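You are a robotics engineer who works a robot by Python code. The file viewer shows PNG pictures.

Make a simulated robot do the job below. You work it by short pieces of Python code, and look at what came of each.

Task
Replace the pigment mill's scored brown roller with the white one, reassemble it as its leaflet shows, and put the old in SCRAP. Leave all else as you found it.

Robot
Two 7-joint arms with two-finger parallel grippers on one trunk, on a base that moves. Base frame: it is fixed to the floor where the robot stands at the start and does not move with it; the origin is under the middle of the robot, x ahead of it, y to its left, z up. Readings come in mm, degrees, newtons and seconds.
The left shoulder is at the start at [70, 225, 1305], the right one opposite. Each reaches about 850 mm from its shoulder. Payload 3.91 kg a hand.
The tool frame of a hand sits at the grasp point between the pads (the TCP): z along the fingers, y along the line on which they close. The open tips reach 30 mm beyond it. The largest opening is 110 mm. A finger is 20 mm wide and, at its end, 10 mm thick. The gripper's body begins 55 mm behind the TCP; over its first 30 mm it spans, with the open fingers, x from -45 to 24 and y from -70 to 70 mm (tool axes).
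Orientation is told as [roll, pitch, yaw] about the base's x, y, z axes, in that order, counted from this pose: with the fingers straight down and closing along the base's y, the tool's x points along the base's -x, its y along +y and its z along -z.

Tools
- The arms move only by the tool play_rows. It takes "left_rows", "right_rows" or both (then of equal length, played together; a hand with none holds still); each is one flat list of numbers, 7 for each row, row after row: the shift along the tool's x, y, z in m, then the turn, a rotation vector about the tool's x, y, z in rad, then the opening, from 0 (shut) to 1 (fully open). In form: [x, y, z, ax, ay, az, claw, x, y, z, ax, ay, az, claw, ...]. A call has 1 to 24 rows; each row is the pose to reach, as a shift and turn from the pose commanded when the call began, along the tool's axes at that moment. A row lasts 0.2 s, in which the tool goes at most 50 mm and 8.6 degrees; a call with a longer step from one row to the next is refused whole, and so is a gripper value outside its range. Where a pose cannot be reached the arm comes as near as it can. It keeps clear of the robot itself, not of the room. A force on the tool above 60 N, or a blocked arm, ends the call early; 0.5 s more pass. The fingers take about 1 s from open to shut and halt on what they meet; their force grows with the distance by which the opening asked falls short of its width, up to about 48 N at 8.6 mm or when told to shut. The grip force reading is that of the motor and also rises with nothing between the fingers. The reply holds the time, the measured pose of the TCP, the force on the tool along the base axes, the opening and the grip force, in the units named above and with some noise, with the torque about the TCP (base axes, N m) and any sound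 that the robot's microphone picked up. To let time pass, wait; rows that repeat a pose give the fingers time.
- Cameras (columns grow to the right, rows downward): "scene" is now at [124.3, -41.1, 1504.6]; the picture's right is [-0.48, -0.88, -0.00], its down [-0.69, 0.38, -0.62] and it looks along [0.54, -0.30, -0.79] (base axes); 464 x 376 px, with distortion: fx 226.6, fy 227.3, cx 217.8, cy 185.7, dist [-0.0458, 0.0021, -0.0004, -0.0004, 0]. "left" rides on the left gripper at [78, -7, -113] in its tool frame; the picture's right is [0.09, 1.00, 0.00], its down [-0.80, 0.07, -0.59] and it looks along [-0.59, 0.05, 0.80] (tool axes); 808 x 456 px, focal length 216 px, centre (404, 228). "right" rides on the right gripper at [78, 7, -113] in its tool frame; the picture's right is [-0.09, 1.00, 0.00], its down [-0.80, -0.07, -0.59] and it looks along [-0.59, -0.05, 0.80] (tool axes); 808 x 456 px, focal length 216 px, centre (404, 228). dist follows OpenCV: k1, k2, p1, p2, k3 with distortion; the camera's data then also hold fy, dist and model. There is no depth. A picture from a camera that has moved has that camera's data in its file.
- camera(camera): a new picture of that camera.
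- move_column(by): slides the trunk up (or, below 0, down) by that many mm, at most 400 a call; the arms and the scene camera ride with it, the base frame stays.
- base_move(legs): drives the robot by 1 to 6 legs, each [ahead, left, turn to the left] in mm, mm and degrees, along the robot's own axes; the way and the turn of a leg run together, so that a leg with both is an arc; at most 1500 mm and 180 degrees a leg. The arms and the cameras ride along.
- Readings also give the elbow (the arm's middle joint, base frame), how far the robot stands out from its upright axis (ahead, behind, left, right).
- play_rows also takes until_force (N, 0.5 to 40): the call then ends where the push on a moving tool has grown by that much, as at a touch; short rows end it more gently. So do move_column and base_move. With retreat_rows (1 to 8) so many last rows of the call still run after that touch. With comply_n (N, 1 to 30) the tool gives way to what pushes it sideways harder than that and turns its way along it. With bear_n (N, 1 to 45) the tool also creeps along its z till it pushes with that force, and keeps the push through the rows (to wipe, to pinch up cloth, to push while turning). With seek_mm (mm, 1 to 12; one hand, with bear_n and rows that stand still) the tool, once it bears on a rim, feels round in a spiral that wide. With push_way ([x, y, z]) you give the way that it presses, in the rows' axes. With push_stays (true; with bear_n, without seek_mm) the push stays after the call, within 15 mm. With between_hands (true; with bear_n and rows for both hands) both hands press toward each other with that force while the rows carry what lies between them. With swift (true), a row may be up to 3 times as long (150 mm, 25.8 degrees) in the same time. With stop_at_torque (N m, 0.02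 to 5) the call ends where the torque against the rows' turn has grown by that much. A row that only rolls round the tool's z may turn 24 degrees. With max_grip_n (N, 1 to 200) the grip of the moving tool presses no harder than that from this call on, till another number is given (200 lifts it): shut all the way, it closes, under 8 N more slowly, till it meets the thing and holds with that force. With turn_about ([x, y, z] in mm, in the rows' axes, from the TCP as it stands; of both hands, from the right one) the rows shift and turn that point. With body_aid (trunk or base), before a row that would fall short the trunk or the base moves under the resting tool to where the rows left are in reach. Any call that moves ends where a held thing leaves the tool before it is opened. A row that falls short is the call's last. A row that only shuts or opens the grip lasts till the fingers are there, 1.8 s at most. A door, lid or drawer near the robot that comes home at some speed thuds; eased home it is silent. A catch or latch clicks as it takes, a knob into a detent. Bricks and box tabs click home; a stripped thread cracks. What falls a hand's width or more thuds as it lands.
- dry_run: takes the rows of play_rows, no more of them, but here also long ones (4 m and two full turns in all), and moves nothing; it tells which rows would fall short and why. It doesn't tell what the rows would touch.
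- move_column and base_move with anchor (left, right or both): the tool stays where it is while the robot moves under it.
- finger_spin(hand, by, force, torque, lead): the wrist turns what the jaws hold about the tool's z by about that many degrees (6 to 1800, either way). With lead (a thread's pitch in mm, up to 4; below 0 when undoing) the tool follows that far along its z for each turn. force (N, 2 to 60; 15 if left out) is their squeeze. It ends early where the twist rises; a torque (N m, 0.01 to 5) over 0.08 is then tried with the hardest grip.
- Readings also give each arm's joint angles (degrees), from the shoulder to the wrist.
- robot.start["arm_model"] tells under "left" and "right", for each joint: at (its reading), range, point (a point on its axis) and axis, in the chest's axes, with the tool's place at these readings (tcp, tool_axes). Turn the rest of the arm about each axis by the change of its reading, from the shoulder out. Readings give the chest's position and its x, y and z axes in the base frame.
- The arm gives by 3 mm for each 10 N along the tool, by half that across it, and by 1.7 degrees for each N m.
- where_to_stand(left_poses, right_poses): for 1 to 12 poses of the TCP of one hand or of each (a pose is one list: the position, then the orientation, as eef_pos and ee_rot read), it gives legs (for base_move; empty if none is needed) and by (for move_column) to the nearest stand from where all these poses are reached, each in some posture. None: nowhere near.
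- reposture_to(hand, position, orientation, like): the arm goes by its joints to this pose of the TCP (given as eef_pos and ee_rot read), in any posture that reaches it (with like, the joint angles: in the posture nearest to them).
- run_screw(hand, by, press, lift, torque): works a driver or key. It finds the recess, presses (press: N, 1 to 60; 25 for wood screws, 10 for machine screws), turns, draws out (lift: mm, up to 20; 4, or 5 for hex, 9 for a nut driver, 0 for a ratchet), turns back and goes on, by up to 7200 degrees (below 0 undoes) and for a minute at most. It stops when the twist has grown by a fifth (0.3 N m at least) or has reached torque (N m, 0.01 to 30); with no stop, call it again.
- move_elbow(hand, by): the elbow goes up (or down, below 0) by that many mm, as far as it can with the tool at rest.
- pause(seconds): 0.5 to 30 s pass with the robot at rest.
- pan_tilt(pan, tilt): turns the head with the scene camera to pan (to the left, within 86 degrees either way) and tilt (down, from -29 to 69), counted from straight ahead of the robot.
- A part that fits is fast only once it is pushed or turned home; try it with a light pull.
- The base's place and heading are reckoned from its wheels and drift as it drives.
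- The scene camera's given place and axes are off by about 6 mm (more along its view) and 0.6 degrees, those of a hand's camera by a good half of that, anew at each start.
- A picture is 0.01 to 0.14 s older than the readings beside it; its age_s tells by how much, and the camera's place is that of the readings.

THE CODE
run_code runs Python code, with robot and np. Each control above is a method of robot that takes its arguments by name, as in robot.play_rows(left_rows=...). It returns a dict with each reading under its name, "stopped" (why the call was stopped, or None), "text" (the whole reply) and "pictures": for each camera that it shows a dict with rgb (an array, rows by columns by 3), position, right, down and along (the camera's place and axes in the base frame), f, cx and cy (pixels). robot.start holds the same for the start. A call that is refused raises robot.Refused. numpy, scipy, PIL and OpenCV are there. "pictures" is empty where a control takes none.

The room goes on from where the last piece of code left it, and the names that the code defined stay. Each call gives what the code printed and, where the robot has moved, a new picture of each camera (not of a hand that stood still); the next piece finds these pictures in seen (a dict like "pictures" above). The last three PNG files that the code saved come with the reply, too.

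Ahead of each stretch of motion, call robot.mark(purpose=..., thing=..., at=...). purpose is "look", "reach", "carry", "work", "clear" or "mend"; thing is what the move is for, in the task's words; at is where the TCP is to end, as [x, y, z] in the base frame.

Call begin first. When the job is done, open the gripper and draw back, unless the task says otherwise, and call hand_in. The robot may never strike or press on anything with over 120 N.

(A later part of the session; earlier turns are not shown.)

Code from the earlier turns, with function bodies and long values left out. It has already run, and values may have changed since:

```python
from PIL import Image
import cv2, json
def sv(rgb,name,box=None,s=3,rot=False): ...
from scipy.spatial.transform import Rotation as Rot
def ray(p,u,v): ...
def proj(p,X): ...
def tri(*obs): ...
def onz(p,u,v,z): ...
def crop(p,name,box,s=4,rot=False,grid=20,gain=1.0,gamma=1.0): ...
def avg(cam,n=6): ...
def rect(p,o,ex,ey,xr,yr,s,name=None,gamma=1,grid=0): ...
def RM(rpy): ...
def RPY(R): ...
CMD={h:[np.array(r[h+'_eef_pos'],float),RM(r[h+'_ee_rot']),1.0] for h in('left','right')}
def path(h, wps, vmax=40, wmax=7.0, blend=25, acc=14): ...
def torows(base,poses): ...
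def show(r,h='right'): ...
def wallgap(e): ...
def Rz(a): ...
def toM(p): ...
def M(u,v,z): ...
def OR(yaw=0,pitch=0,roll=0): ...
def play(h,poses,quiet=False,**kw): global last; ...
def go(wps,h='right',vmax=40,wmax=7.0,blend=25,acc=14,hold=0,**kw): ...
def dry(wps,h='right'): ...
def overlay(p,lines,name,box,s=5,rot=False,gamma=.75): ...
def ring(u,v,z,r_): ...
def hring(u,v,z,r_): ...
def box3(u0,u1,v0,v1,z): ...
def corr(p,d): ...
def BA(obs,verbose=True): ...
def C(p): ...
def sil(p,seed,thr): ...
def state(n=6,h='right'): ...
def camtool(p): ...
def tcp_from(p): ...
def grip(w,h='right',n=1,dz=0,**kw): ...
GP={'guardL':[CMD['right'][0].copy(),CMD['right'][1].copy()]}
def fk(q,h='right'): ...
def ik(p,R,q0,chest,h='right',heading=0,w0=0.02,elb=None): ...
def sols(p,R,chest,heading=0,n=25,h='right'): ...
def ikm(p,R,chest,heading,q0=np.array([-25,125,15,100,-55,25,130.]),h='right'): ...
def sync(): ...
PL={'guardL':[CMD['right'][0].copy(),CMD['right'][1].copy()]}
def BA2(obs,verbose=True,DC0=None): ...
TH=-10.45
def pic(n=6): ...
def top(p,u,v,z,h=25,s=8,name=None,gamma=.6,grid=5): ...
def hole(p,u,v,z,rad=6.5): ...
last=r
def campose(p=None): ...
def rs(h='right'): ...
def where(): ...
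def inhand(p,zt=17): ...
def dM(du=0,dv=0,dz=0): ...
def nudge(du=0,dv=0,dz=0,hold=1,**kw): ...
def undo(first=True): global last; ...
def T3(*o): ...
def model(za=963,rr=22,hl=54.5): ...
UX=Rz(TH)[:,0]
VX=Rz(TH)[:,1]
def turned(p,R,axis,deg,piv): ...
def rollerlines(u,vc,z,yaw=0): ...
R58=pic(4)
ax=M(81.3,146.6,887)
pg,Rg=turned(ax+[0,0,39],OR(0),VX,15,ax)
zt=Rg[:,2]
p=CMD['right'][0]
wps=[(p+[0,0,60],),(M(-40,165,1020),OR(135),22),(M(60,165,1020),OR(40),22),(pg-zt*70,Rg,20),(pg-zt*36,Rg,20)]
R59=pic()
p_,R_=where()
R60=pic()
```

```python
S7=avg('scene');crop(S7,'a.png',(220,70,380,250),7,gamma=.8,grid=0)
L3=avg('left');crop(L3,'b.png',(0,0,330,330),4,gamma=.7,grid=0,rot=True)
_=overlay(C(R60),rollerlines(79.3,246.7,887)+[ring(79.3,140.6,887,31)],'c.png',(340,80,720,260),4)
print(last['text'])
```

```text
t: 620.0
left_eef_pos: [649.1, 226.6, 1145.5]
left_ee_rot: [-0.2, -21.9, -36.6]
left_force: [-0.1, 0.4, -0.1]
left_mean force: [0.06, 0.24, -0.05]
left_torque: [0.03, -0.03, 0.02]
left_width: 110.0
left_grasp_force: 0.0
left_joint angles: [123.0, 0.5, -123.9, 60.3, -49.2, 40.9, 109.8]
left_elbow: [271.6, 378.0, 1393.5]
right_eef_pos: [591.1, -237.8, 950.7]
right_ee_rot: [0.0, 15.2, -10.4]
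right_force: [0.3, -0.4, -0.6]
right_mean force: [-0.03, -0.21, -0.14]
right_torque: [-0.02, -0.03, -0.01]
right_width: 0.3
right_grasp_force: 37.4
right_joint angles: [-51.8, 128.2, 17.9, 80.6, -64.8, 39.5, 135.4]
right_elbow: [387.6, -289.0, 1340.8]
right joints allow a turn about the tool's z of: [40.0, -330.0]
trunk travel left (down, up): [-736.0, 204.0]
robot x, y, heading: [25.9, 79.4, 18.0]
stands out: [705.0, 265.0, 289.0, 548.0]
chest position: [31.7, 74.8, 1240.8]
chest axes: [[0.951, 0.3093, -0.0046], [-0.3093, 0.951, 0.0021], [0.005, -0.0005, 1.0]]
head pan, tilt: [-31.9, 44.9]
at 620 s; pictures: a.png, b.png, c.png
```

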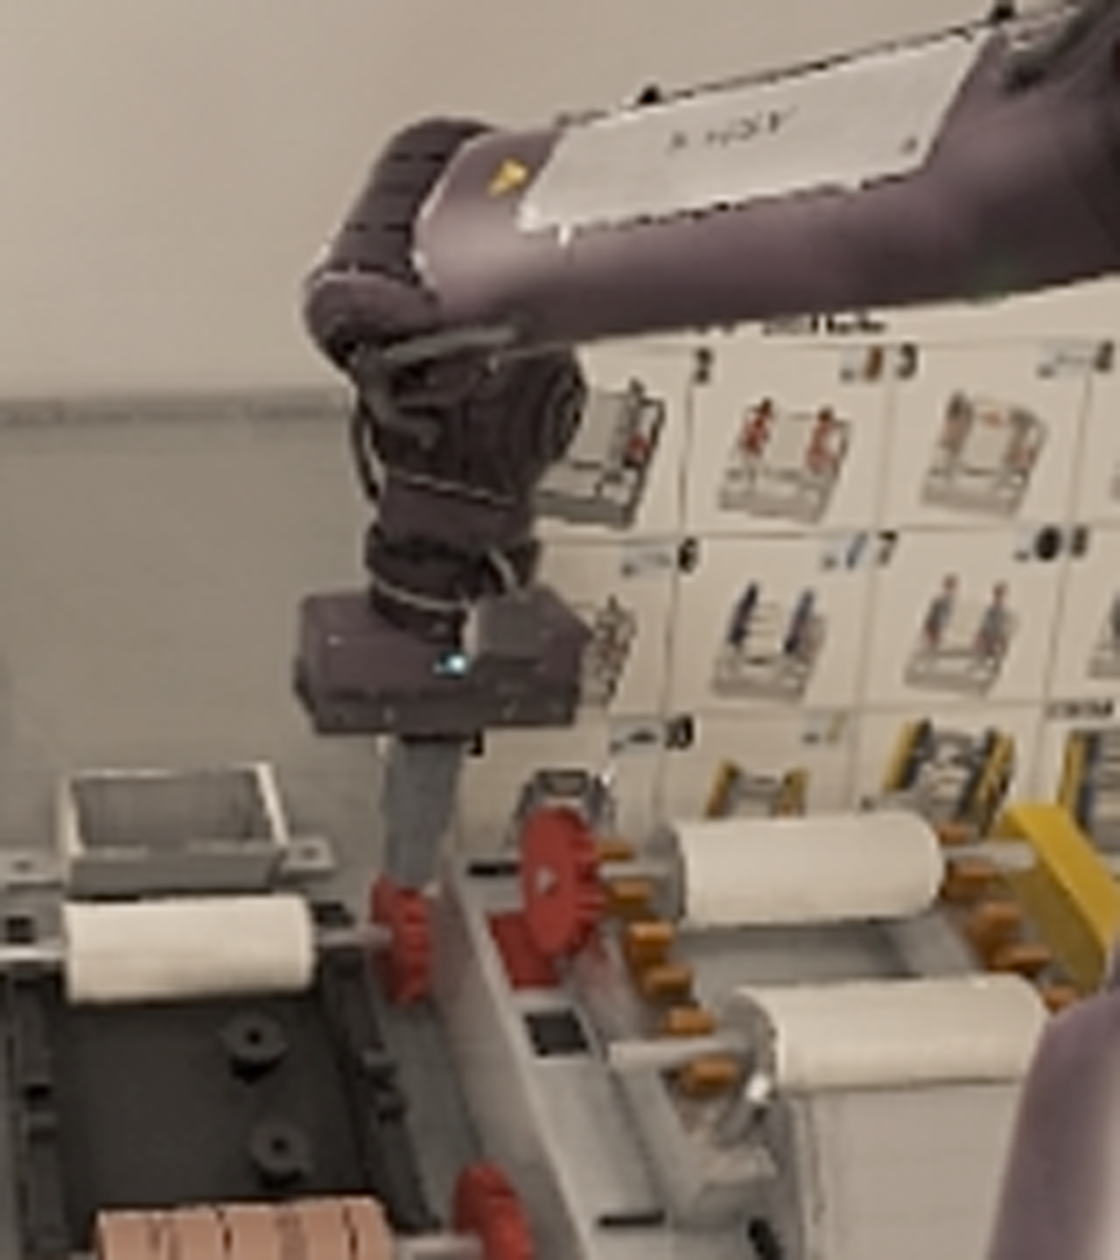

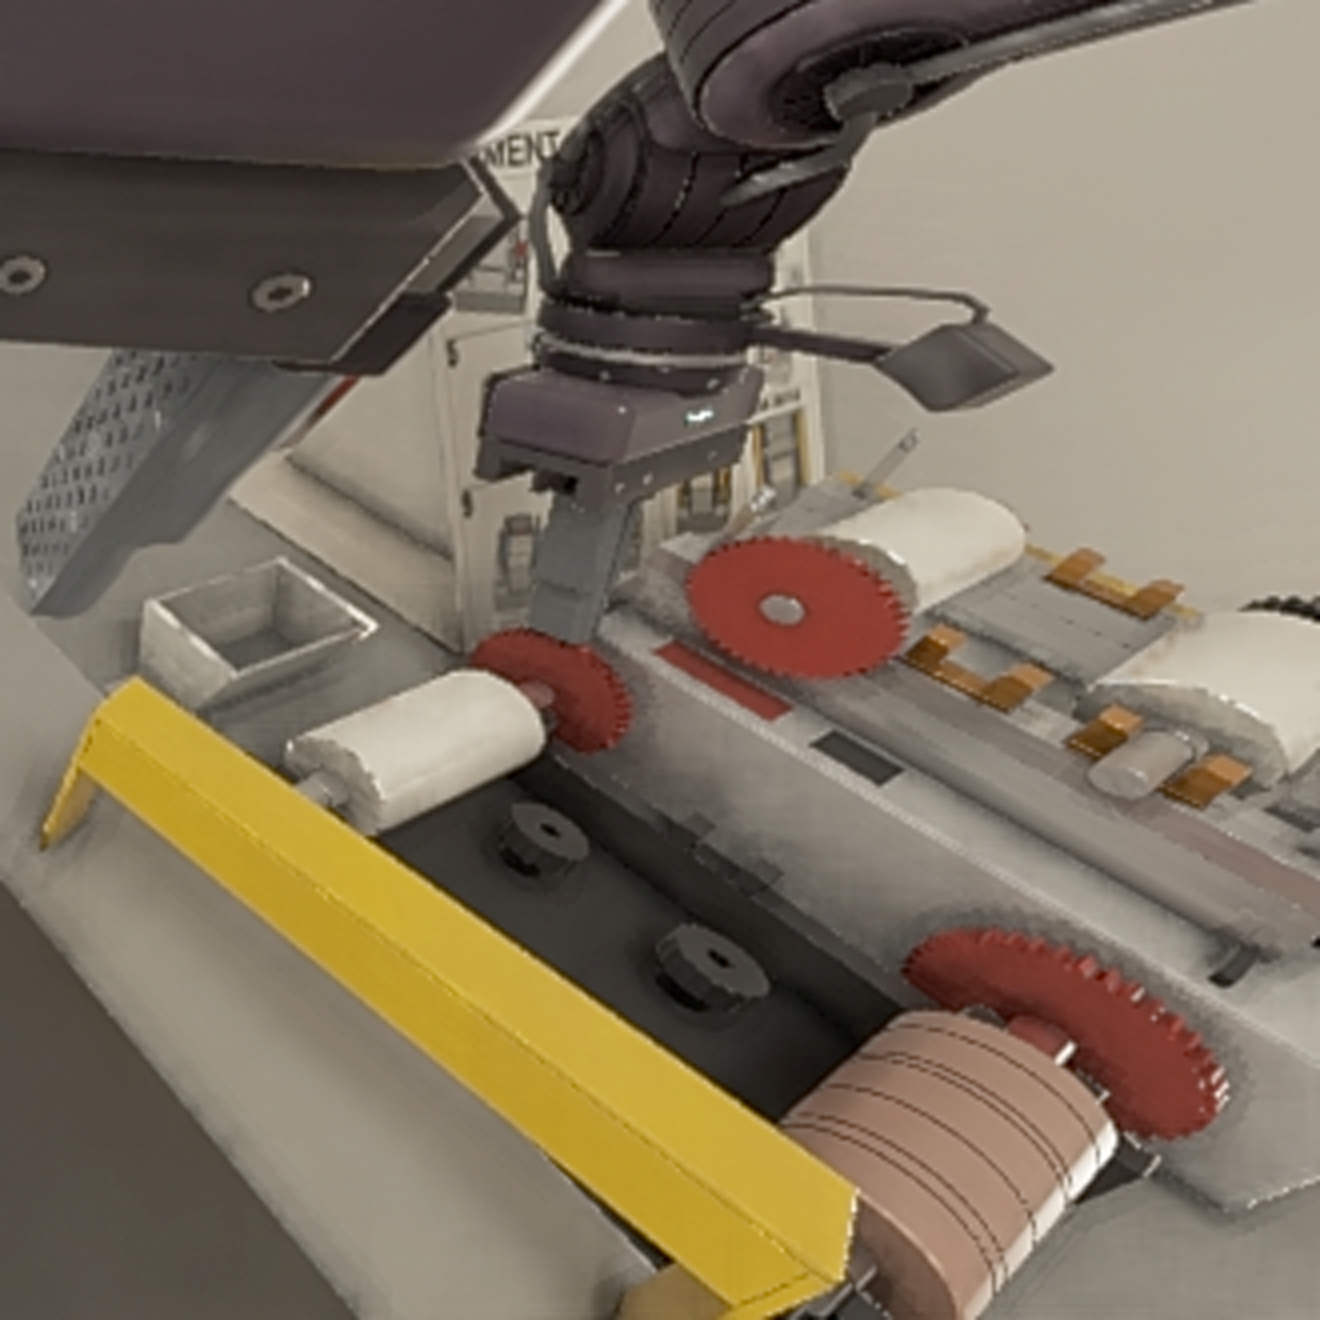

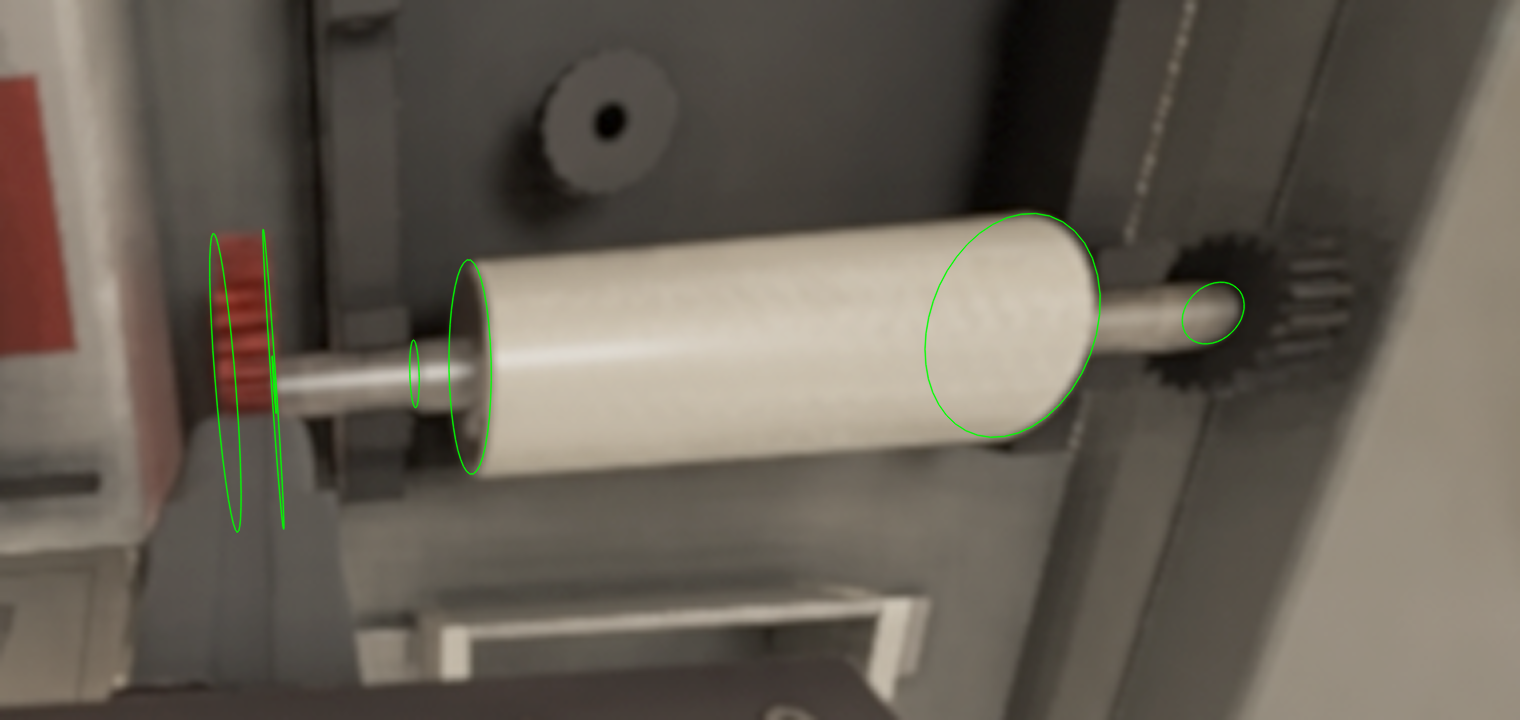

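```python
robot.mark(purpose="mend",thing="white roller",at=list(pg+dM(-2,0,0)))
r=grip(20,n=2)
rs()
robot.mark(purpose="reach",thing="white roller",at=list(pg+dM(-2,0,0)))
pg2=pg+dM(-2.0,-0.2,0)
r=go([(pg2,Rg,20)],vmax=8,acc=6,hold=1,until_force=5)
p_,R_=where();print('short by',(pg2-p_)@zt)
L4=avg('left');crop(L4,'b.png',(110,110,300,280),6,gamma=.7,grid=0,rot=True)
```

```text
t 621.0 pos [591.5, -237.4, 950.5] M [ 99.3 147.1 950.5] rot [0.0, 14.6, -10.4] F [0.0, 0.9, -0.6] T [-0.01, 0.02, -0.01] w 20.0 gf 0.2 
   q [-51.3, 127.7, 17.9, 81.2, -64.8, 38.8, 135.7] elb [384.3, -290.2, 1341.7] wallgap 331 stop None
   >> right joints allow a turn about the tool's z of: [40.0, -330.0]
t 622.6 pos [584.4, -237.2, 925.1] M [ 92.3 146.  925.1] rot [0.1, 15.1, -10.4] F [1.7, -1.3, 3.7] T [0.06, -0.08, 0.02] w 19.8 gf 0.1 
   q [-55.0, 126.9, 18.8, 81.4, -61.9, 37.3, 137.1] elb [386.8, -289.8, 1331.3] wallgap 331 stop None
   >> right joints allow a turn about the tool's z of: [40.0, -330.0]
   cam-derived M [ 89.68 145.84 924.71] rpy [ 0.2  15.15] yawM -0.03 | cmd [ 89.39 146.4  924.67]
short by 0.1161843146939087
at 623 s; pictures: scene, right, b.png
```

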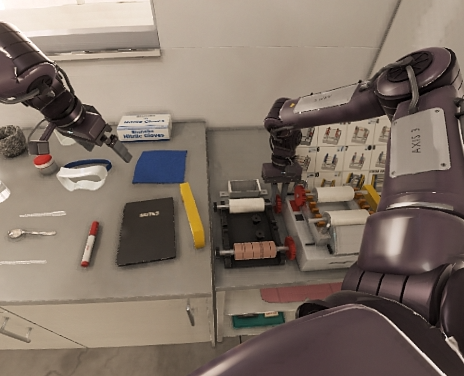

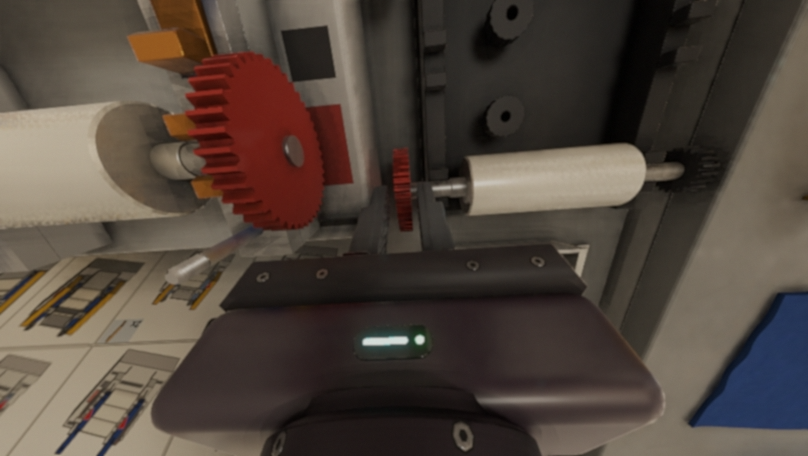

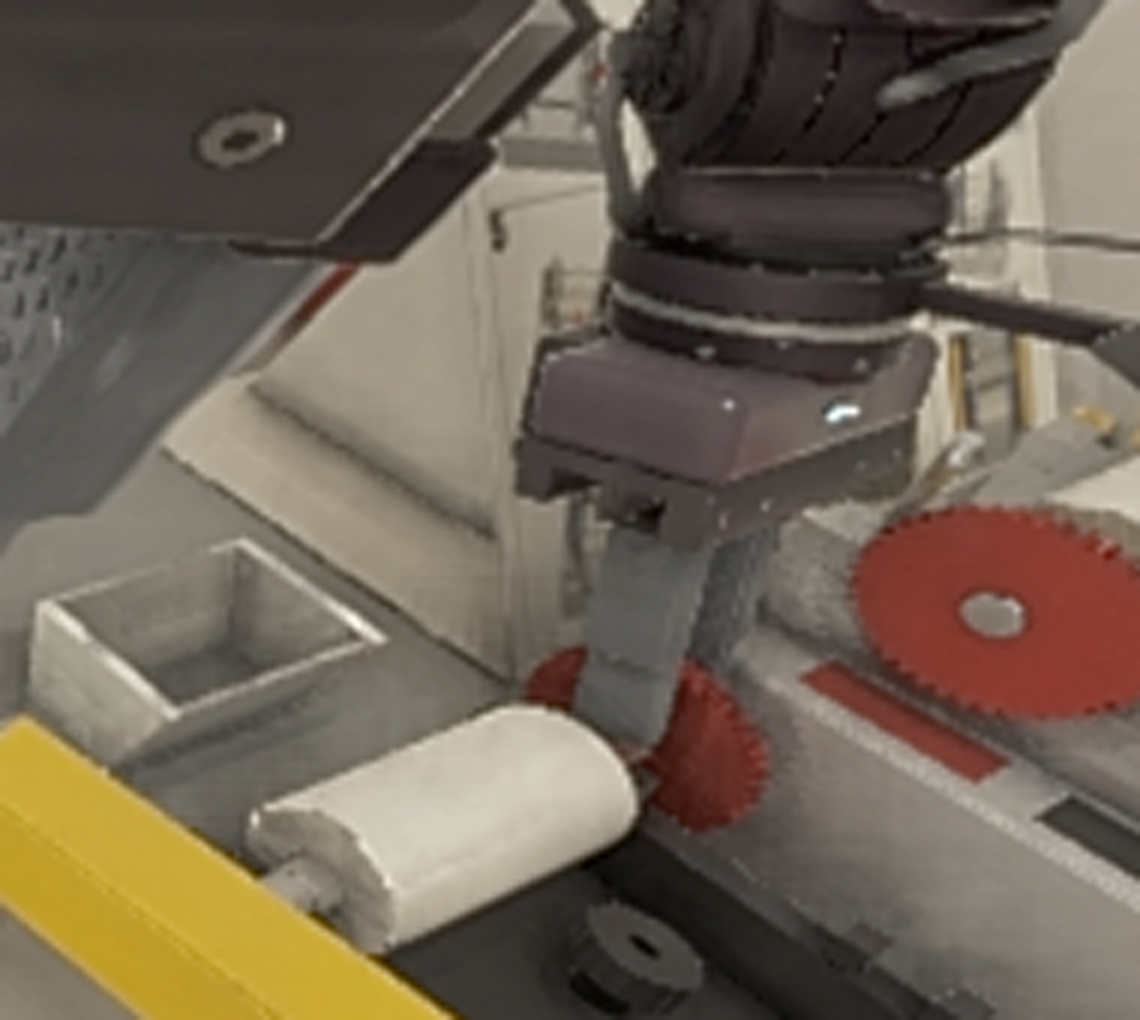

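```python
p,R,g=CMD['right']
r=play('right',[(p-zt*0.8,R,0.0)]*2,max_grip_n=200)
p_,R_=where();GP['new']=[p_,R_];R60=pic()
if 8<r['right_width']<11:
    robot.mark(purpose="carry",thing="white roller",at=list(M(0,-101,1000.5)))
    p,R,g=CMD['right']
    p1,R1_=turned(p,R,UX,0.7,p+[0,0,-25])
    r=go([(p1+[0,0,18],R1_)],vmax=5,acc=3,until_force=15,hold=2)
    where();print('T(M)',Rz(TH).T@last['right_torque'],last.get('right_mean force'))
    R61=pic()
    a=np.vstack([cv2.resize(q['rgb'][110:250,360:760],None,fx=3.8,fy=3.8,interpolation=cv2.INTER_CUBIC) for q in(R60,R61)]);Image.fromarray(a).save('a.png')
```

```text
t 623.6 pos [584.4, -236.7, 925.0] M [ 92.2 146.5 925. ] rot [0.2, 15.2, -10.4] F [0.2, 0.6, 0.9] T [-0.03, -0.03, -0.01] w 9.9 gf 48.7 
   q [-54.9, 126.9, 18.8, 81.4, -61.9, 37.3, 137.1] elb [390.2, -292.4, 1330.0] wallgap 330 stop None
   >> right joints allow a turn about the tool's z of: [40.0, -330.0]
   cam-derived M [ 89.57 146.37 924.67] rpy [ 0.22 15.21] yawM -0.03 | cmd [ 89.6  146.4  925.44]
t 626.0 pos [582.0, -236.6, 942.8] M [ 89.8 146.2 942.8] rot [0.5, 15.0, -10.2] F [0.1, 0.1, -8.0] T [-0.72, 0.08, 0.01] w 9.9 gf 47.6 
   q [-51.1, 126.3, 18.0, 83.1, -64.3, 37.5, 136.3] elb [380.3, -293.2, 1340.7] wallgap 327 stop None
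   >> right joints allow a turn about the tool's z of: [40.0, -330.0]
   cam-derived M [ 89.89 147.14 944.41] rpy [ 0.54 15.  ] yawM 0.29 | cmd [ 89.6  146.09 943.44]
T(M) [-0.72 -0.05  0.01] [0.22, 0.07, -7.69]
at 626 s; pictures: scene, right, a.png
```

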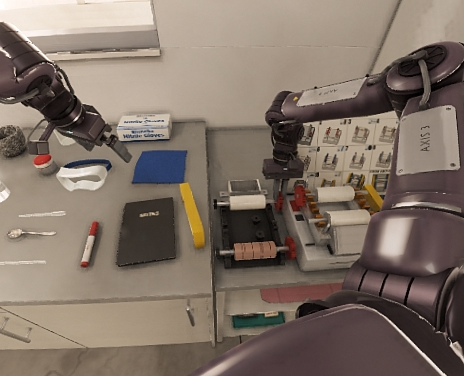

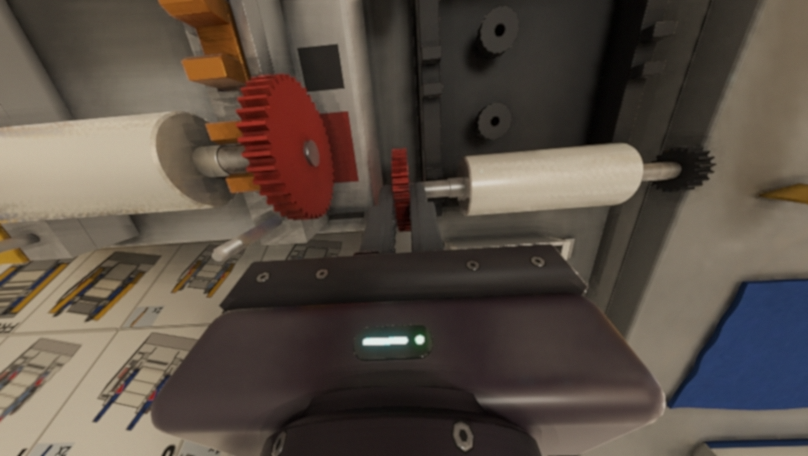

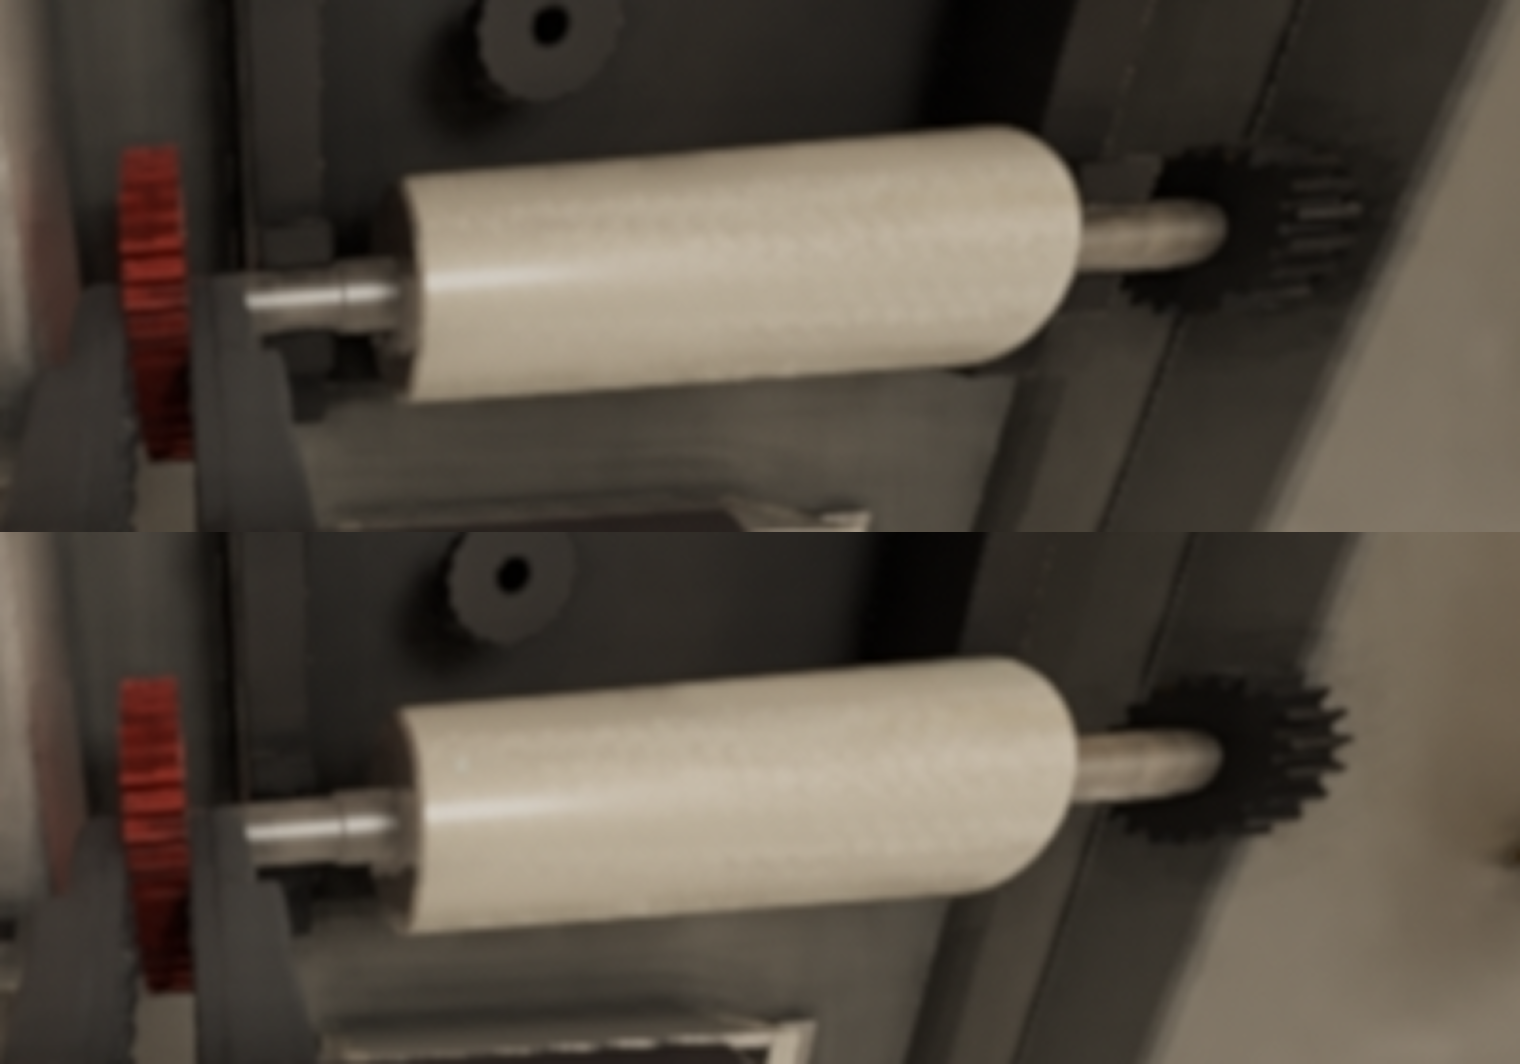

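```python
rs();p,R,g=CMD['right']
Rv=OR(0,0,0.55)
r=go([(p+dM(-4,0,70),),(M(70,146,1092),Rv),(M(0,-101,1092),Rv),(M(0,-101,1036),Rv)],vmax=26,acc=6,blend=30,hold=3)
where();print('T(M)',Rz(TH).T@last['right_torque'])
R62=pic(8)
def held_roller(p,dx=0.0,dz=39,sag=0.55):
    t,R=campose(p);R=R@Rot.from_rotvec([np.radians(sag),0,0]).as_matrix()
    return t,R
def toolrings(p,dx=0,dy=0,dz=39,sag=0.55):
    t,R=campose(p);Q=Rot.from_rotvec([np.radians(sag),0,0]).as_matrix();Ls=[]
    for y,rr in[(101-54.7,22),(101+54.7,22),(5,31),(101+96,6),(101-66,7),(5,6)]:
        Ls.append([toM(t+R@(np.array([dx,dy,20])+Q@np.array([rr*np.cos(a),y,dz-20+rr*np.sin(a)]))) for a in np.linspace(0,2*np.pi,40)])
    return Ls
def bearings(z=970):
    return [box3(u+s*7,u+s*14.5,v-8,v+8,z) for u in(-45,0,45) for v in(-75,75) for s in(-1,1)]
_=overlay(C(R62),toolrings(R62)+bearings(),'a.png',(360,60,760,260),3.9)
L5=avg('left');crop(L5,'b.png',(20,110,220,280),6,gamma=.7,grid=0,rot=True)
```

```text
t 631.3 pos [449.0, -464.5, 1034.5] M [   0.4 -102.1 1034.5] rot [0.6, 0.4, -10.7] F [-0.6, -0.4, -8.0] T [-0.73, 0.09, -0.03] w 9.9 gf 48.5 
   q [23.5, 128.3, -54.9, 96.9, -59.9, 32.0, 108.6] elb [182.3, -369.0, 1402.3] wallgap 214 stop None
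   >> right joints allow a turn about the tool's z of: [70.0, -310.0]
   cam-derived M [  -2.4  -102.17 1035.3 ] rpy [0.67 0.39] yawM -0.23 | cmd [  -0. -101. 1036.]
T(M) [-0.73 -0.04 -0.03]
at 631 s; pictures: scene, right, a.png, b.png
```

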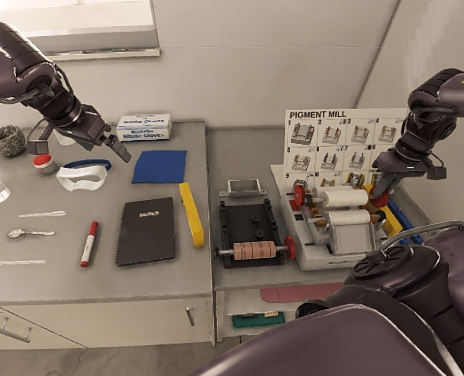

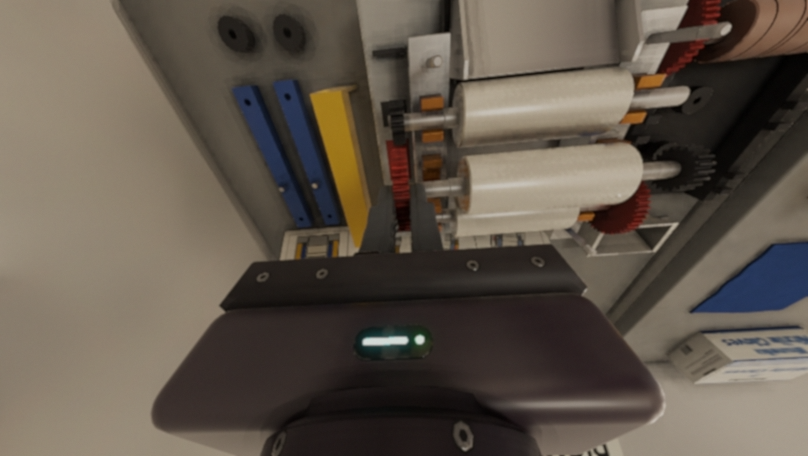

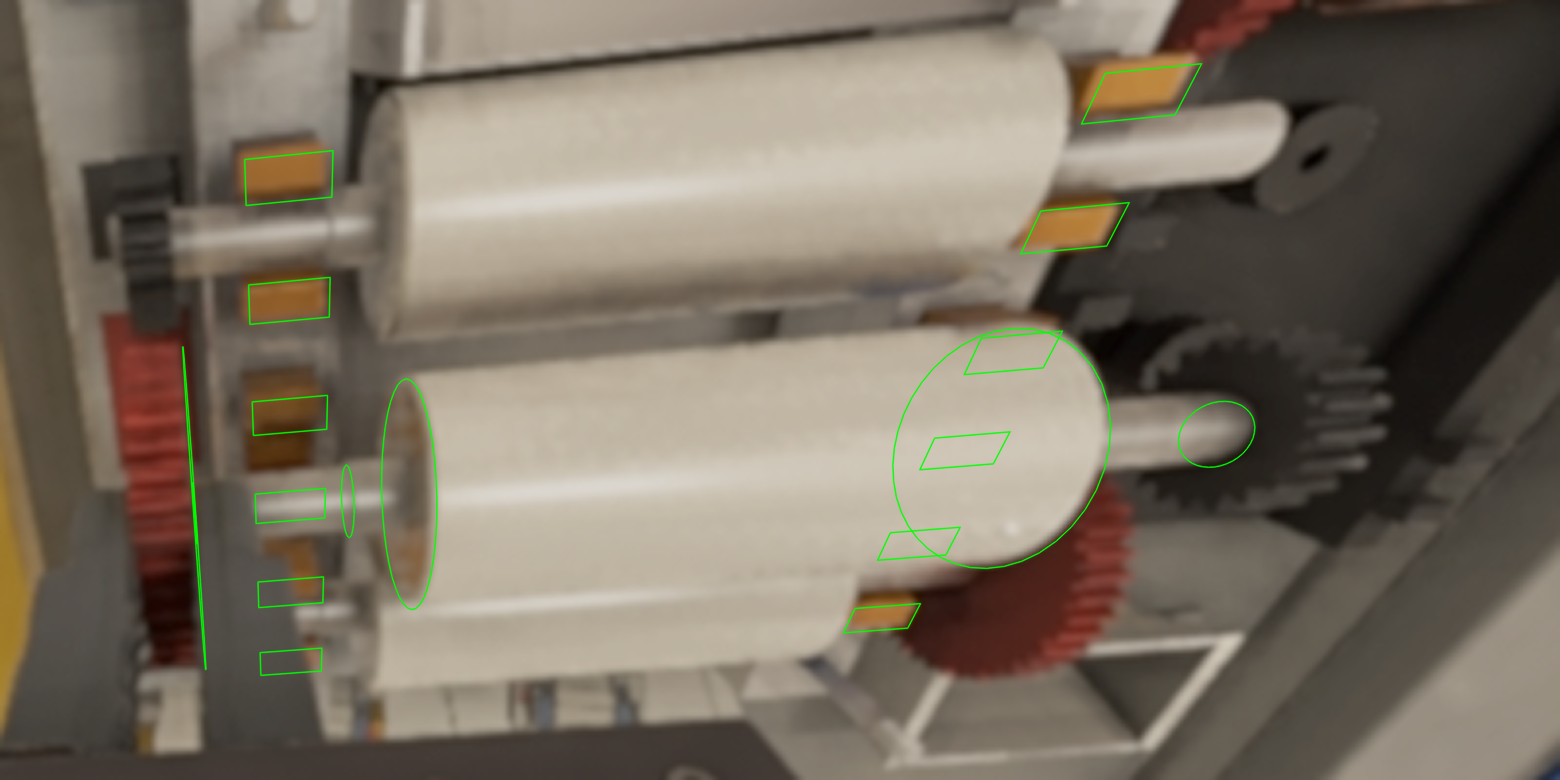

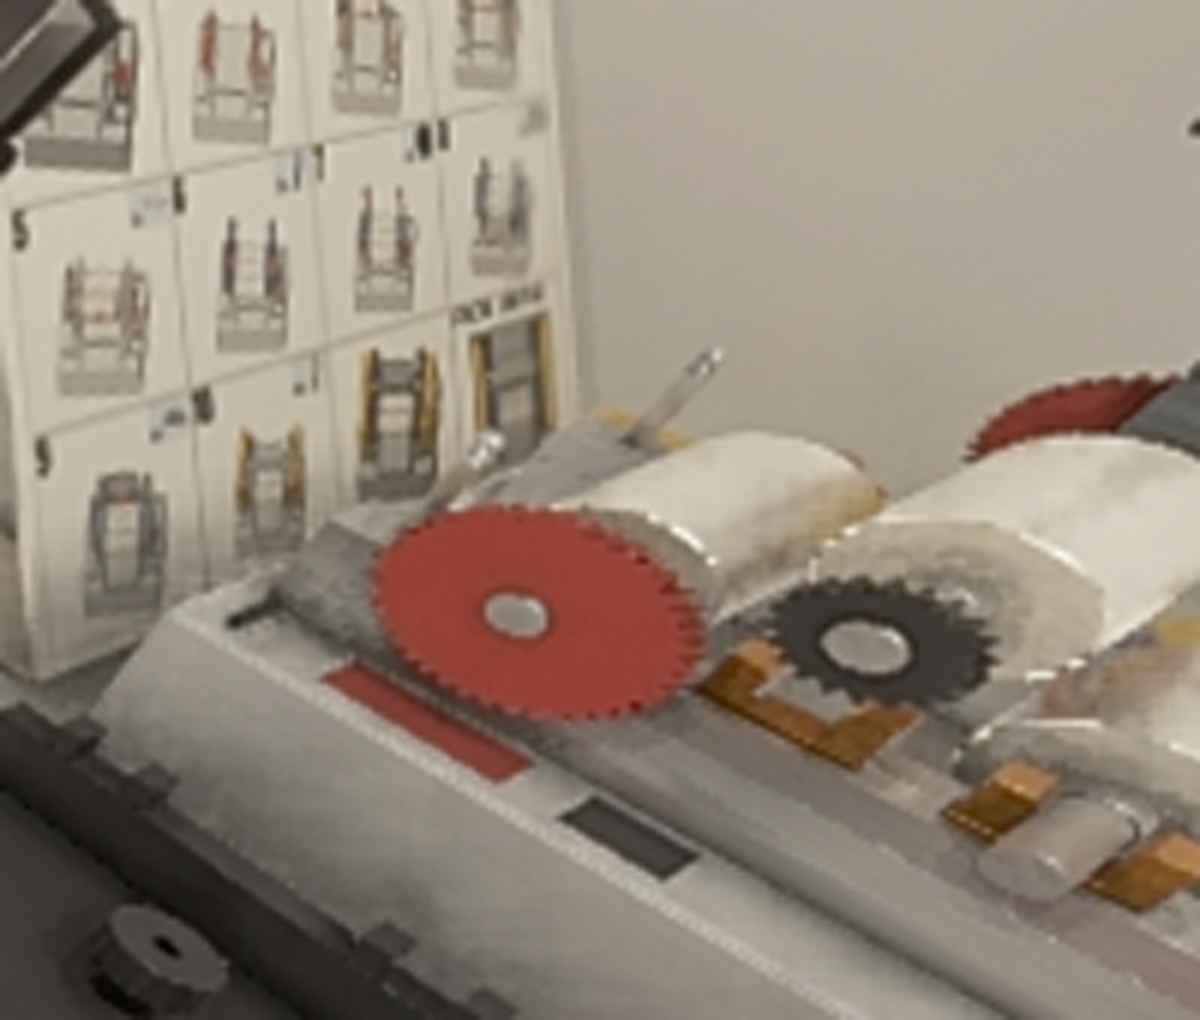

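```python
p,R,g=CMD['right']
Rv=OR(0.15,-0.3,0.5)
r=go([(p+dM(1.3,0,-18),Rv)],vmax=8,acc=4,hold=3,until_force=5)
where();R63=pic(8)
_=overlay(C(R63),toolrings(R63)+bearings(),'a.png',(360,60,760,260),3.9)
_=overlay(C(R63),toolrings(R63)+bearings(),'b.png',(380,85,490,225),8)
```

```text
t 633.0 pos [452.1, -464.0, 1016.7] M [   3.3 -101.  1016.7] rot [0.9, -0.1, -10.7] F [0.2, 0.2, -8.3] T [-0.73, 0.11, 0.01] w 9.9 gf 48.3 
   q [24.1, 126.3, -56.6, 96.7, -58.2, 30.1, 109.2] elb [185.6, -374.6, 1393.9] wallgap 210 stop None
   >> right joints allow a turn about the tool's z of: [70.0, -310.0]
   cam-derived M [   0.5  -101.79 1016.33] rpy [ 0.97 -0.03] yawM -0.23 | cmd [   1.3 -101.  1018. ]
at 633 s; pictures: scene, right, a.png, b.png
```

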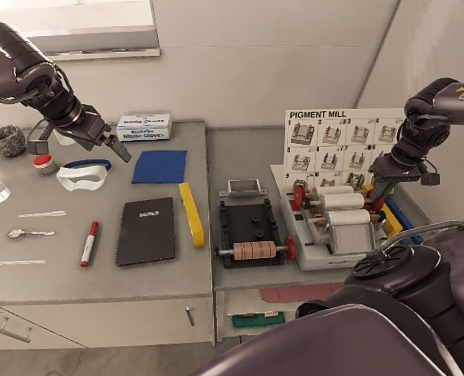

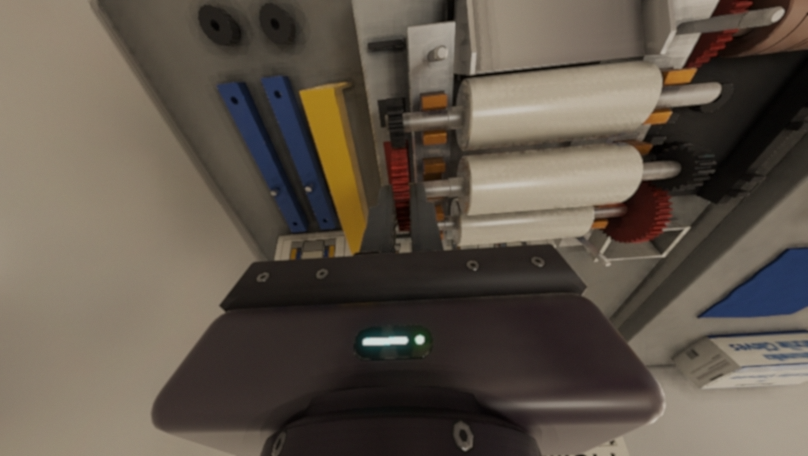

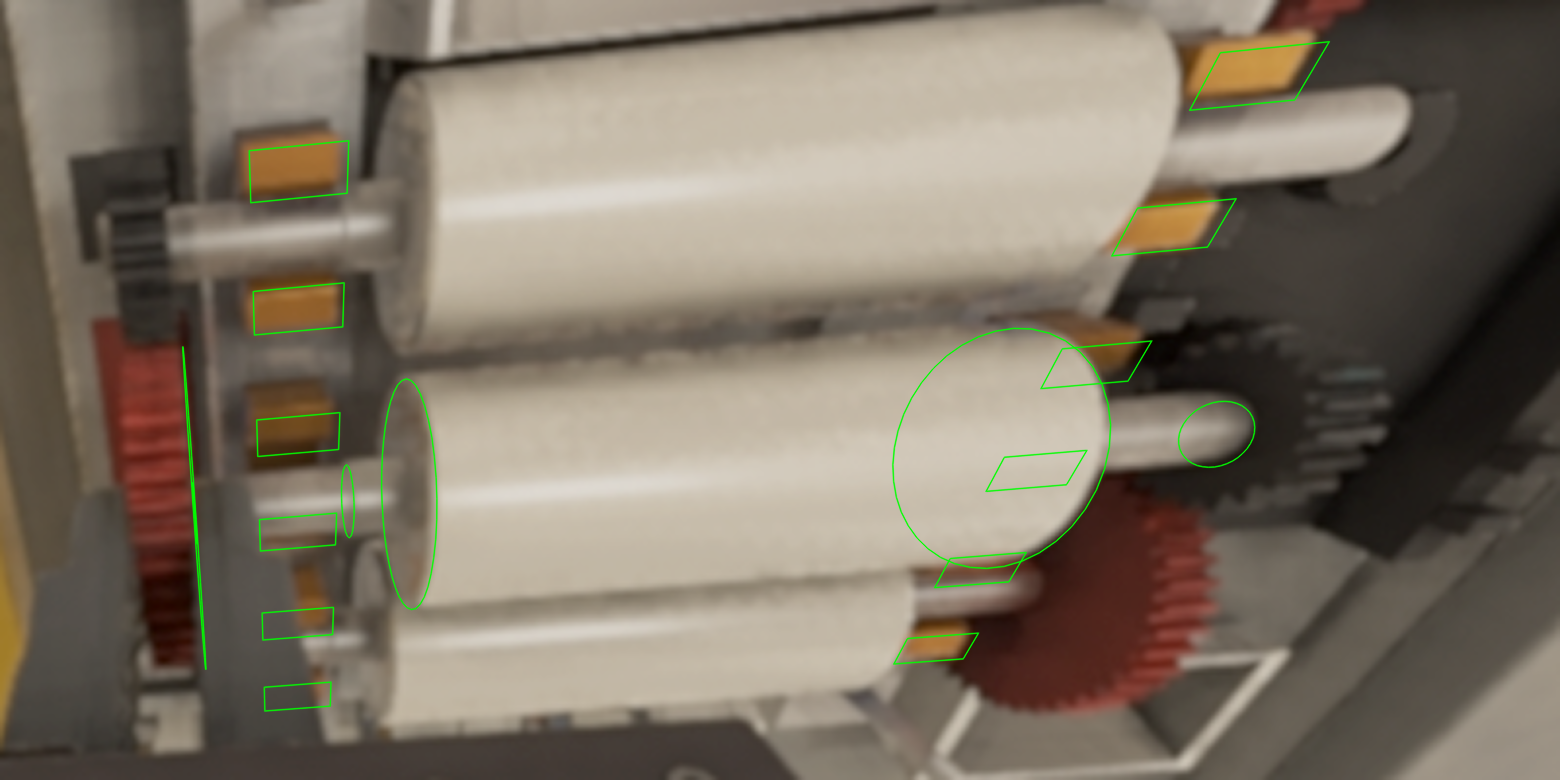

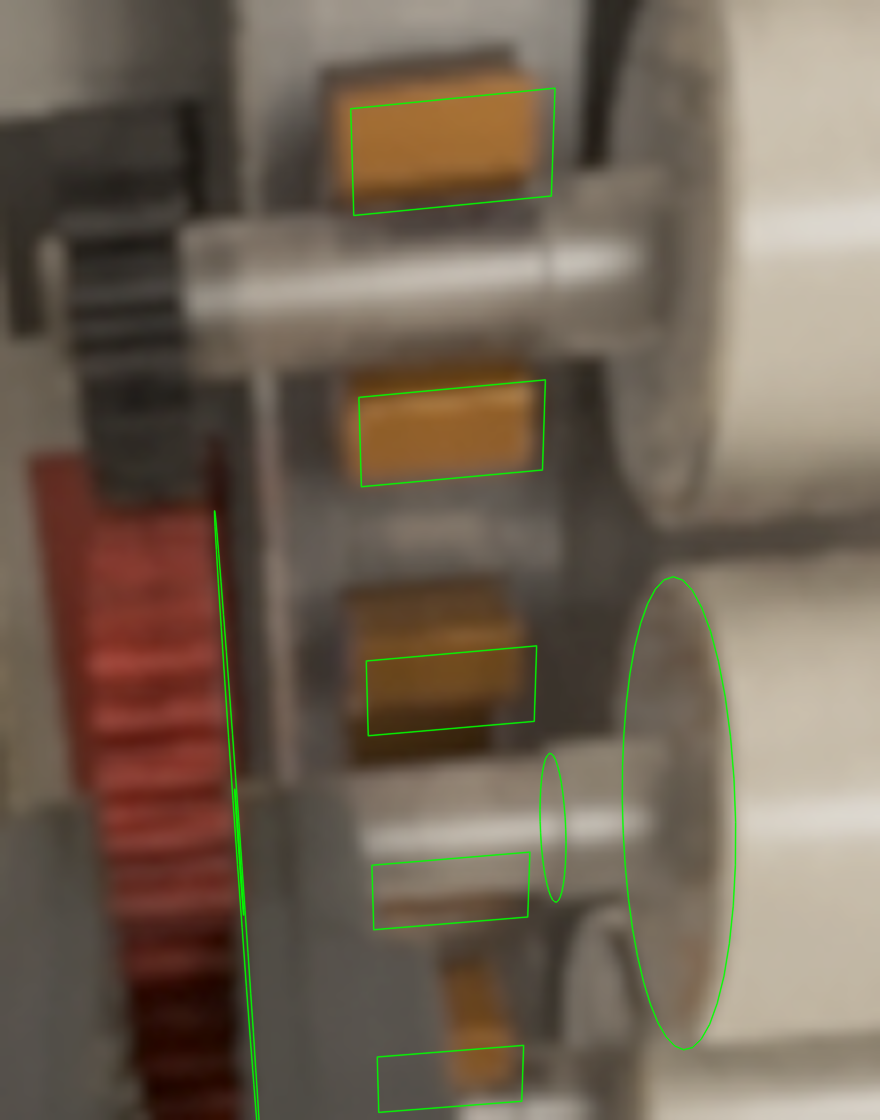

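```python
p,R,g=CMD['right']
r=go([(p+dM(-1.2,-0.6,-3),),(p+dM(-1.2,-0.6,-21),)],vmax=4,acc=3,hold=1,until_force=7,blend=1)
where();print('T(M)',Rz(TH).T@last['right_torque']);R64=pic(8)
_=overlay(C(R64),toolrings(R64)+bearings(968.5),'a.png',(360,60,760,260),3.9)
L6=avg('left');crop(L6,'b.png',(20,110,220,280),6,gamma=.7,grid=0,rot=True)
```

```text
t 635.0 pos [449.5, -465.9, 1002.6] M [   1.1 -103.3 1002.6] rot [1.2, -0.3, -10.7] F [1.4, 2.5, -6.0] T [-0.59, 0.1, -0.04] w 9.9 gf 47.6 
   q [25.0, 124.9, -59.1, 96.5, -56.3, 28.8, 109.2] elb [184.8, -378.0, 1387.4] wallgap 206 stop stopped in row 8 (right hand): the force on the tool changed by as much as was asked; the commanded pose now lies on the row's line, as far along as the tool got
   >> right joints allow a turn about the tool's z of: [70.0, -320.0]
   >> stopped in row 8 (right hand): the force on the tool changed by as much as was asked; the commanded pose now lies on the row's line, as far along as the tool got
   cam-derived M [  -1.87 -102.3   999.95] rpy [ 1.3  -0.28] yawM -0.32 | cmd [   1.13 -103.34 1002.6 ]
T(M) [-0.6  -0.01 -0.04]
at 635 s; pictures: scene, right, a.png, b.png
```

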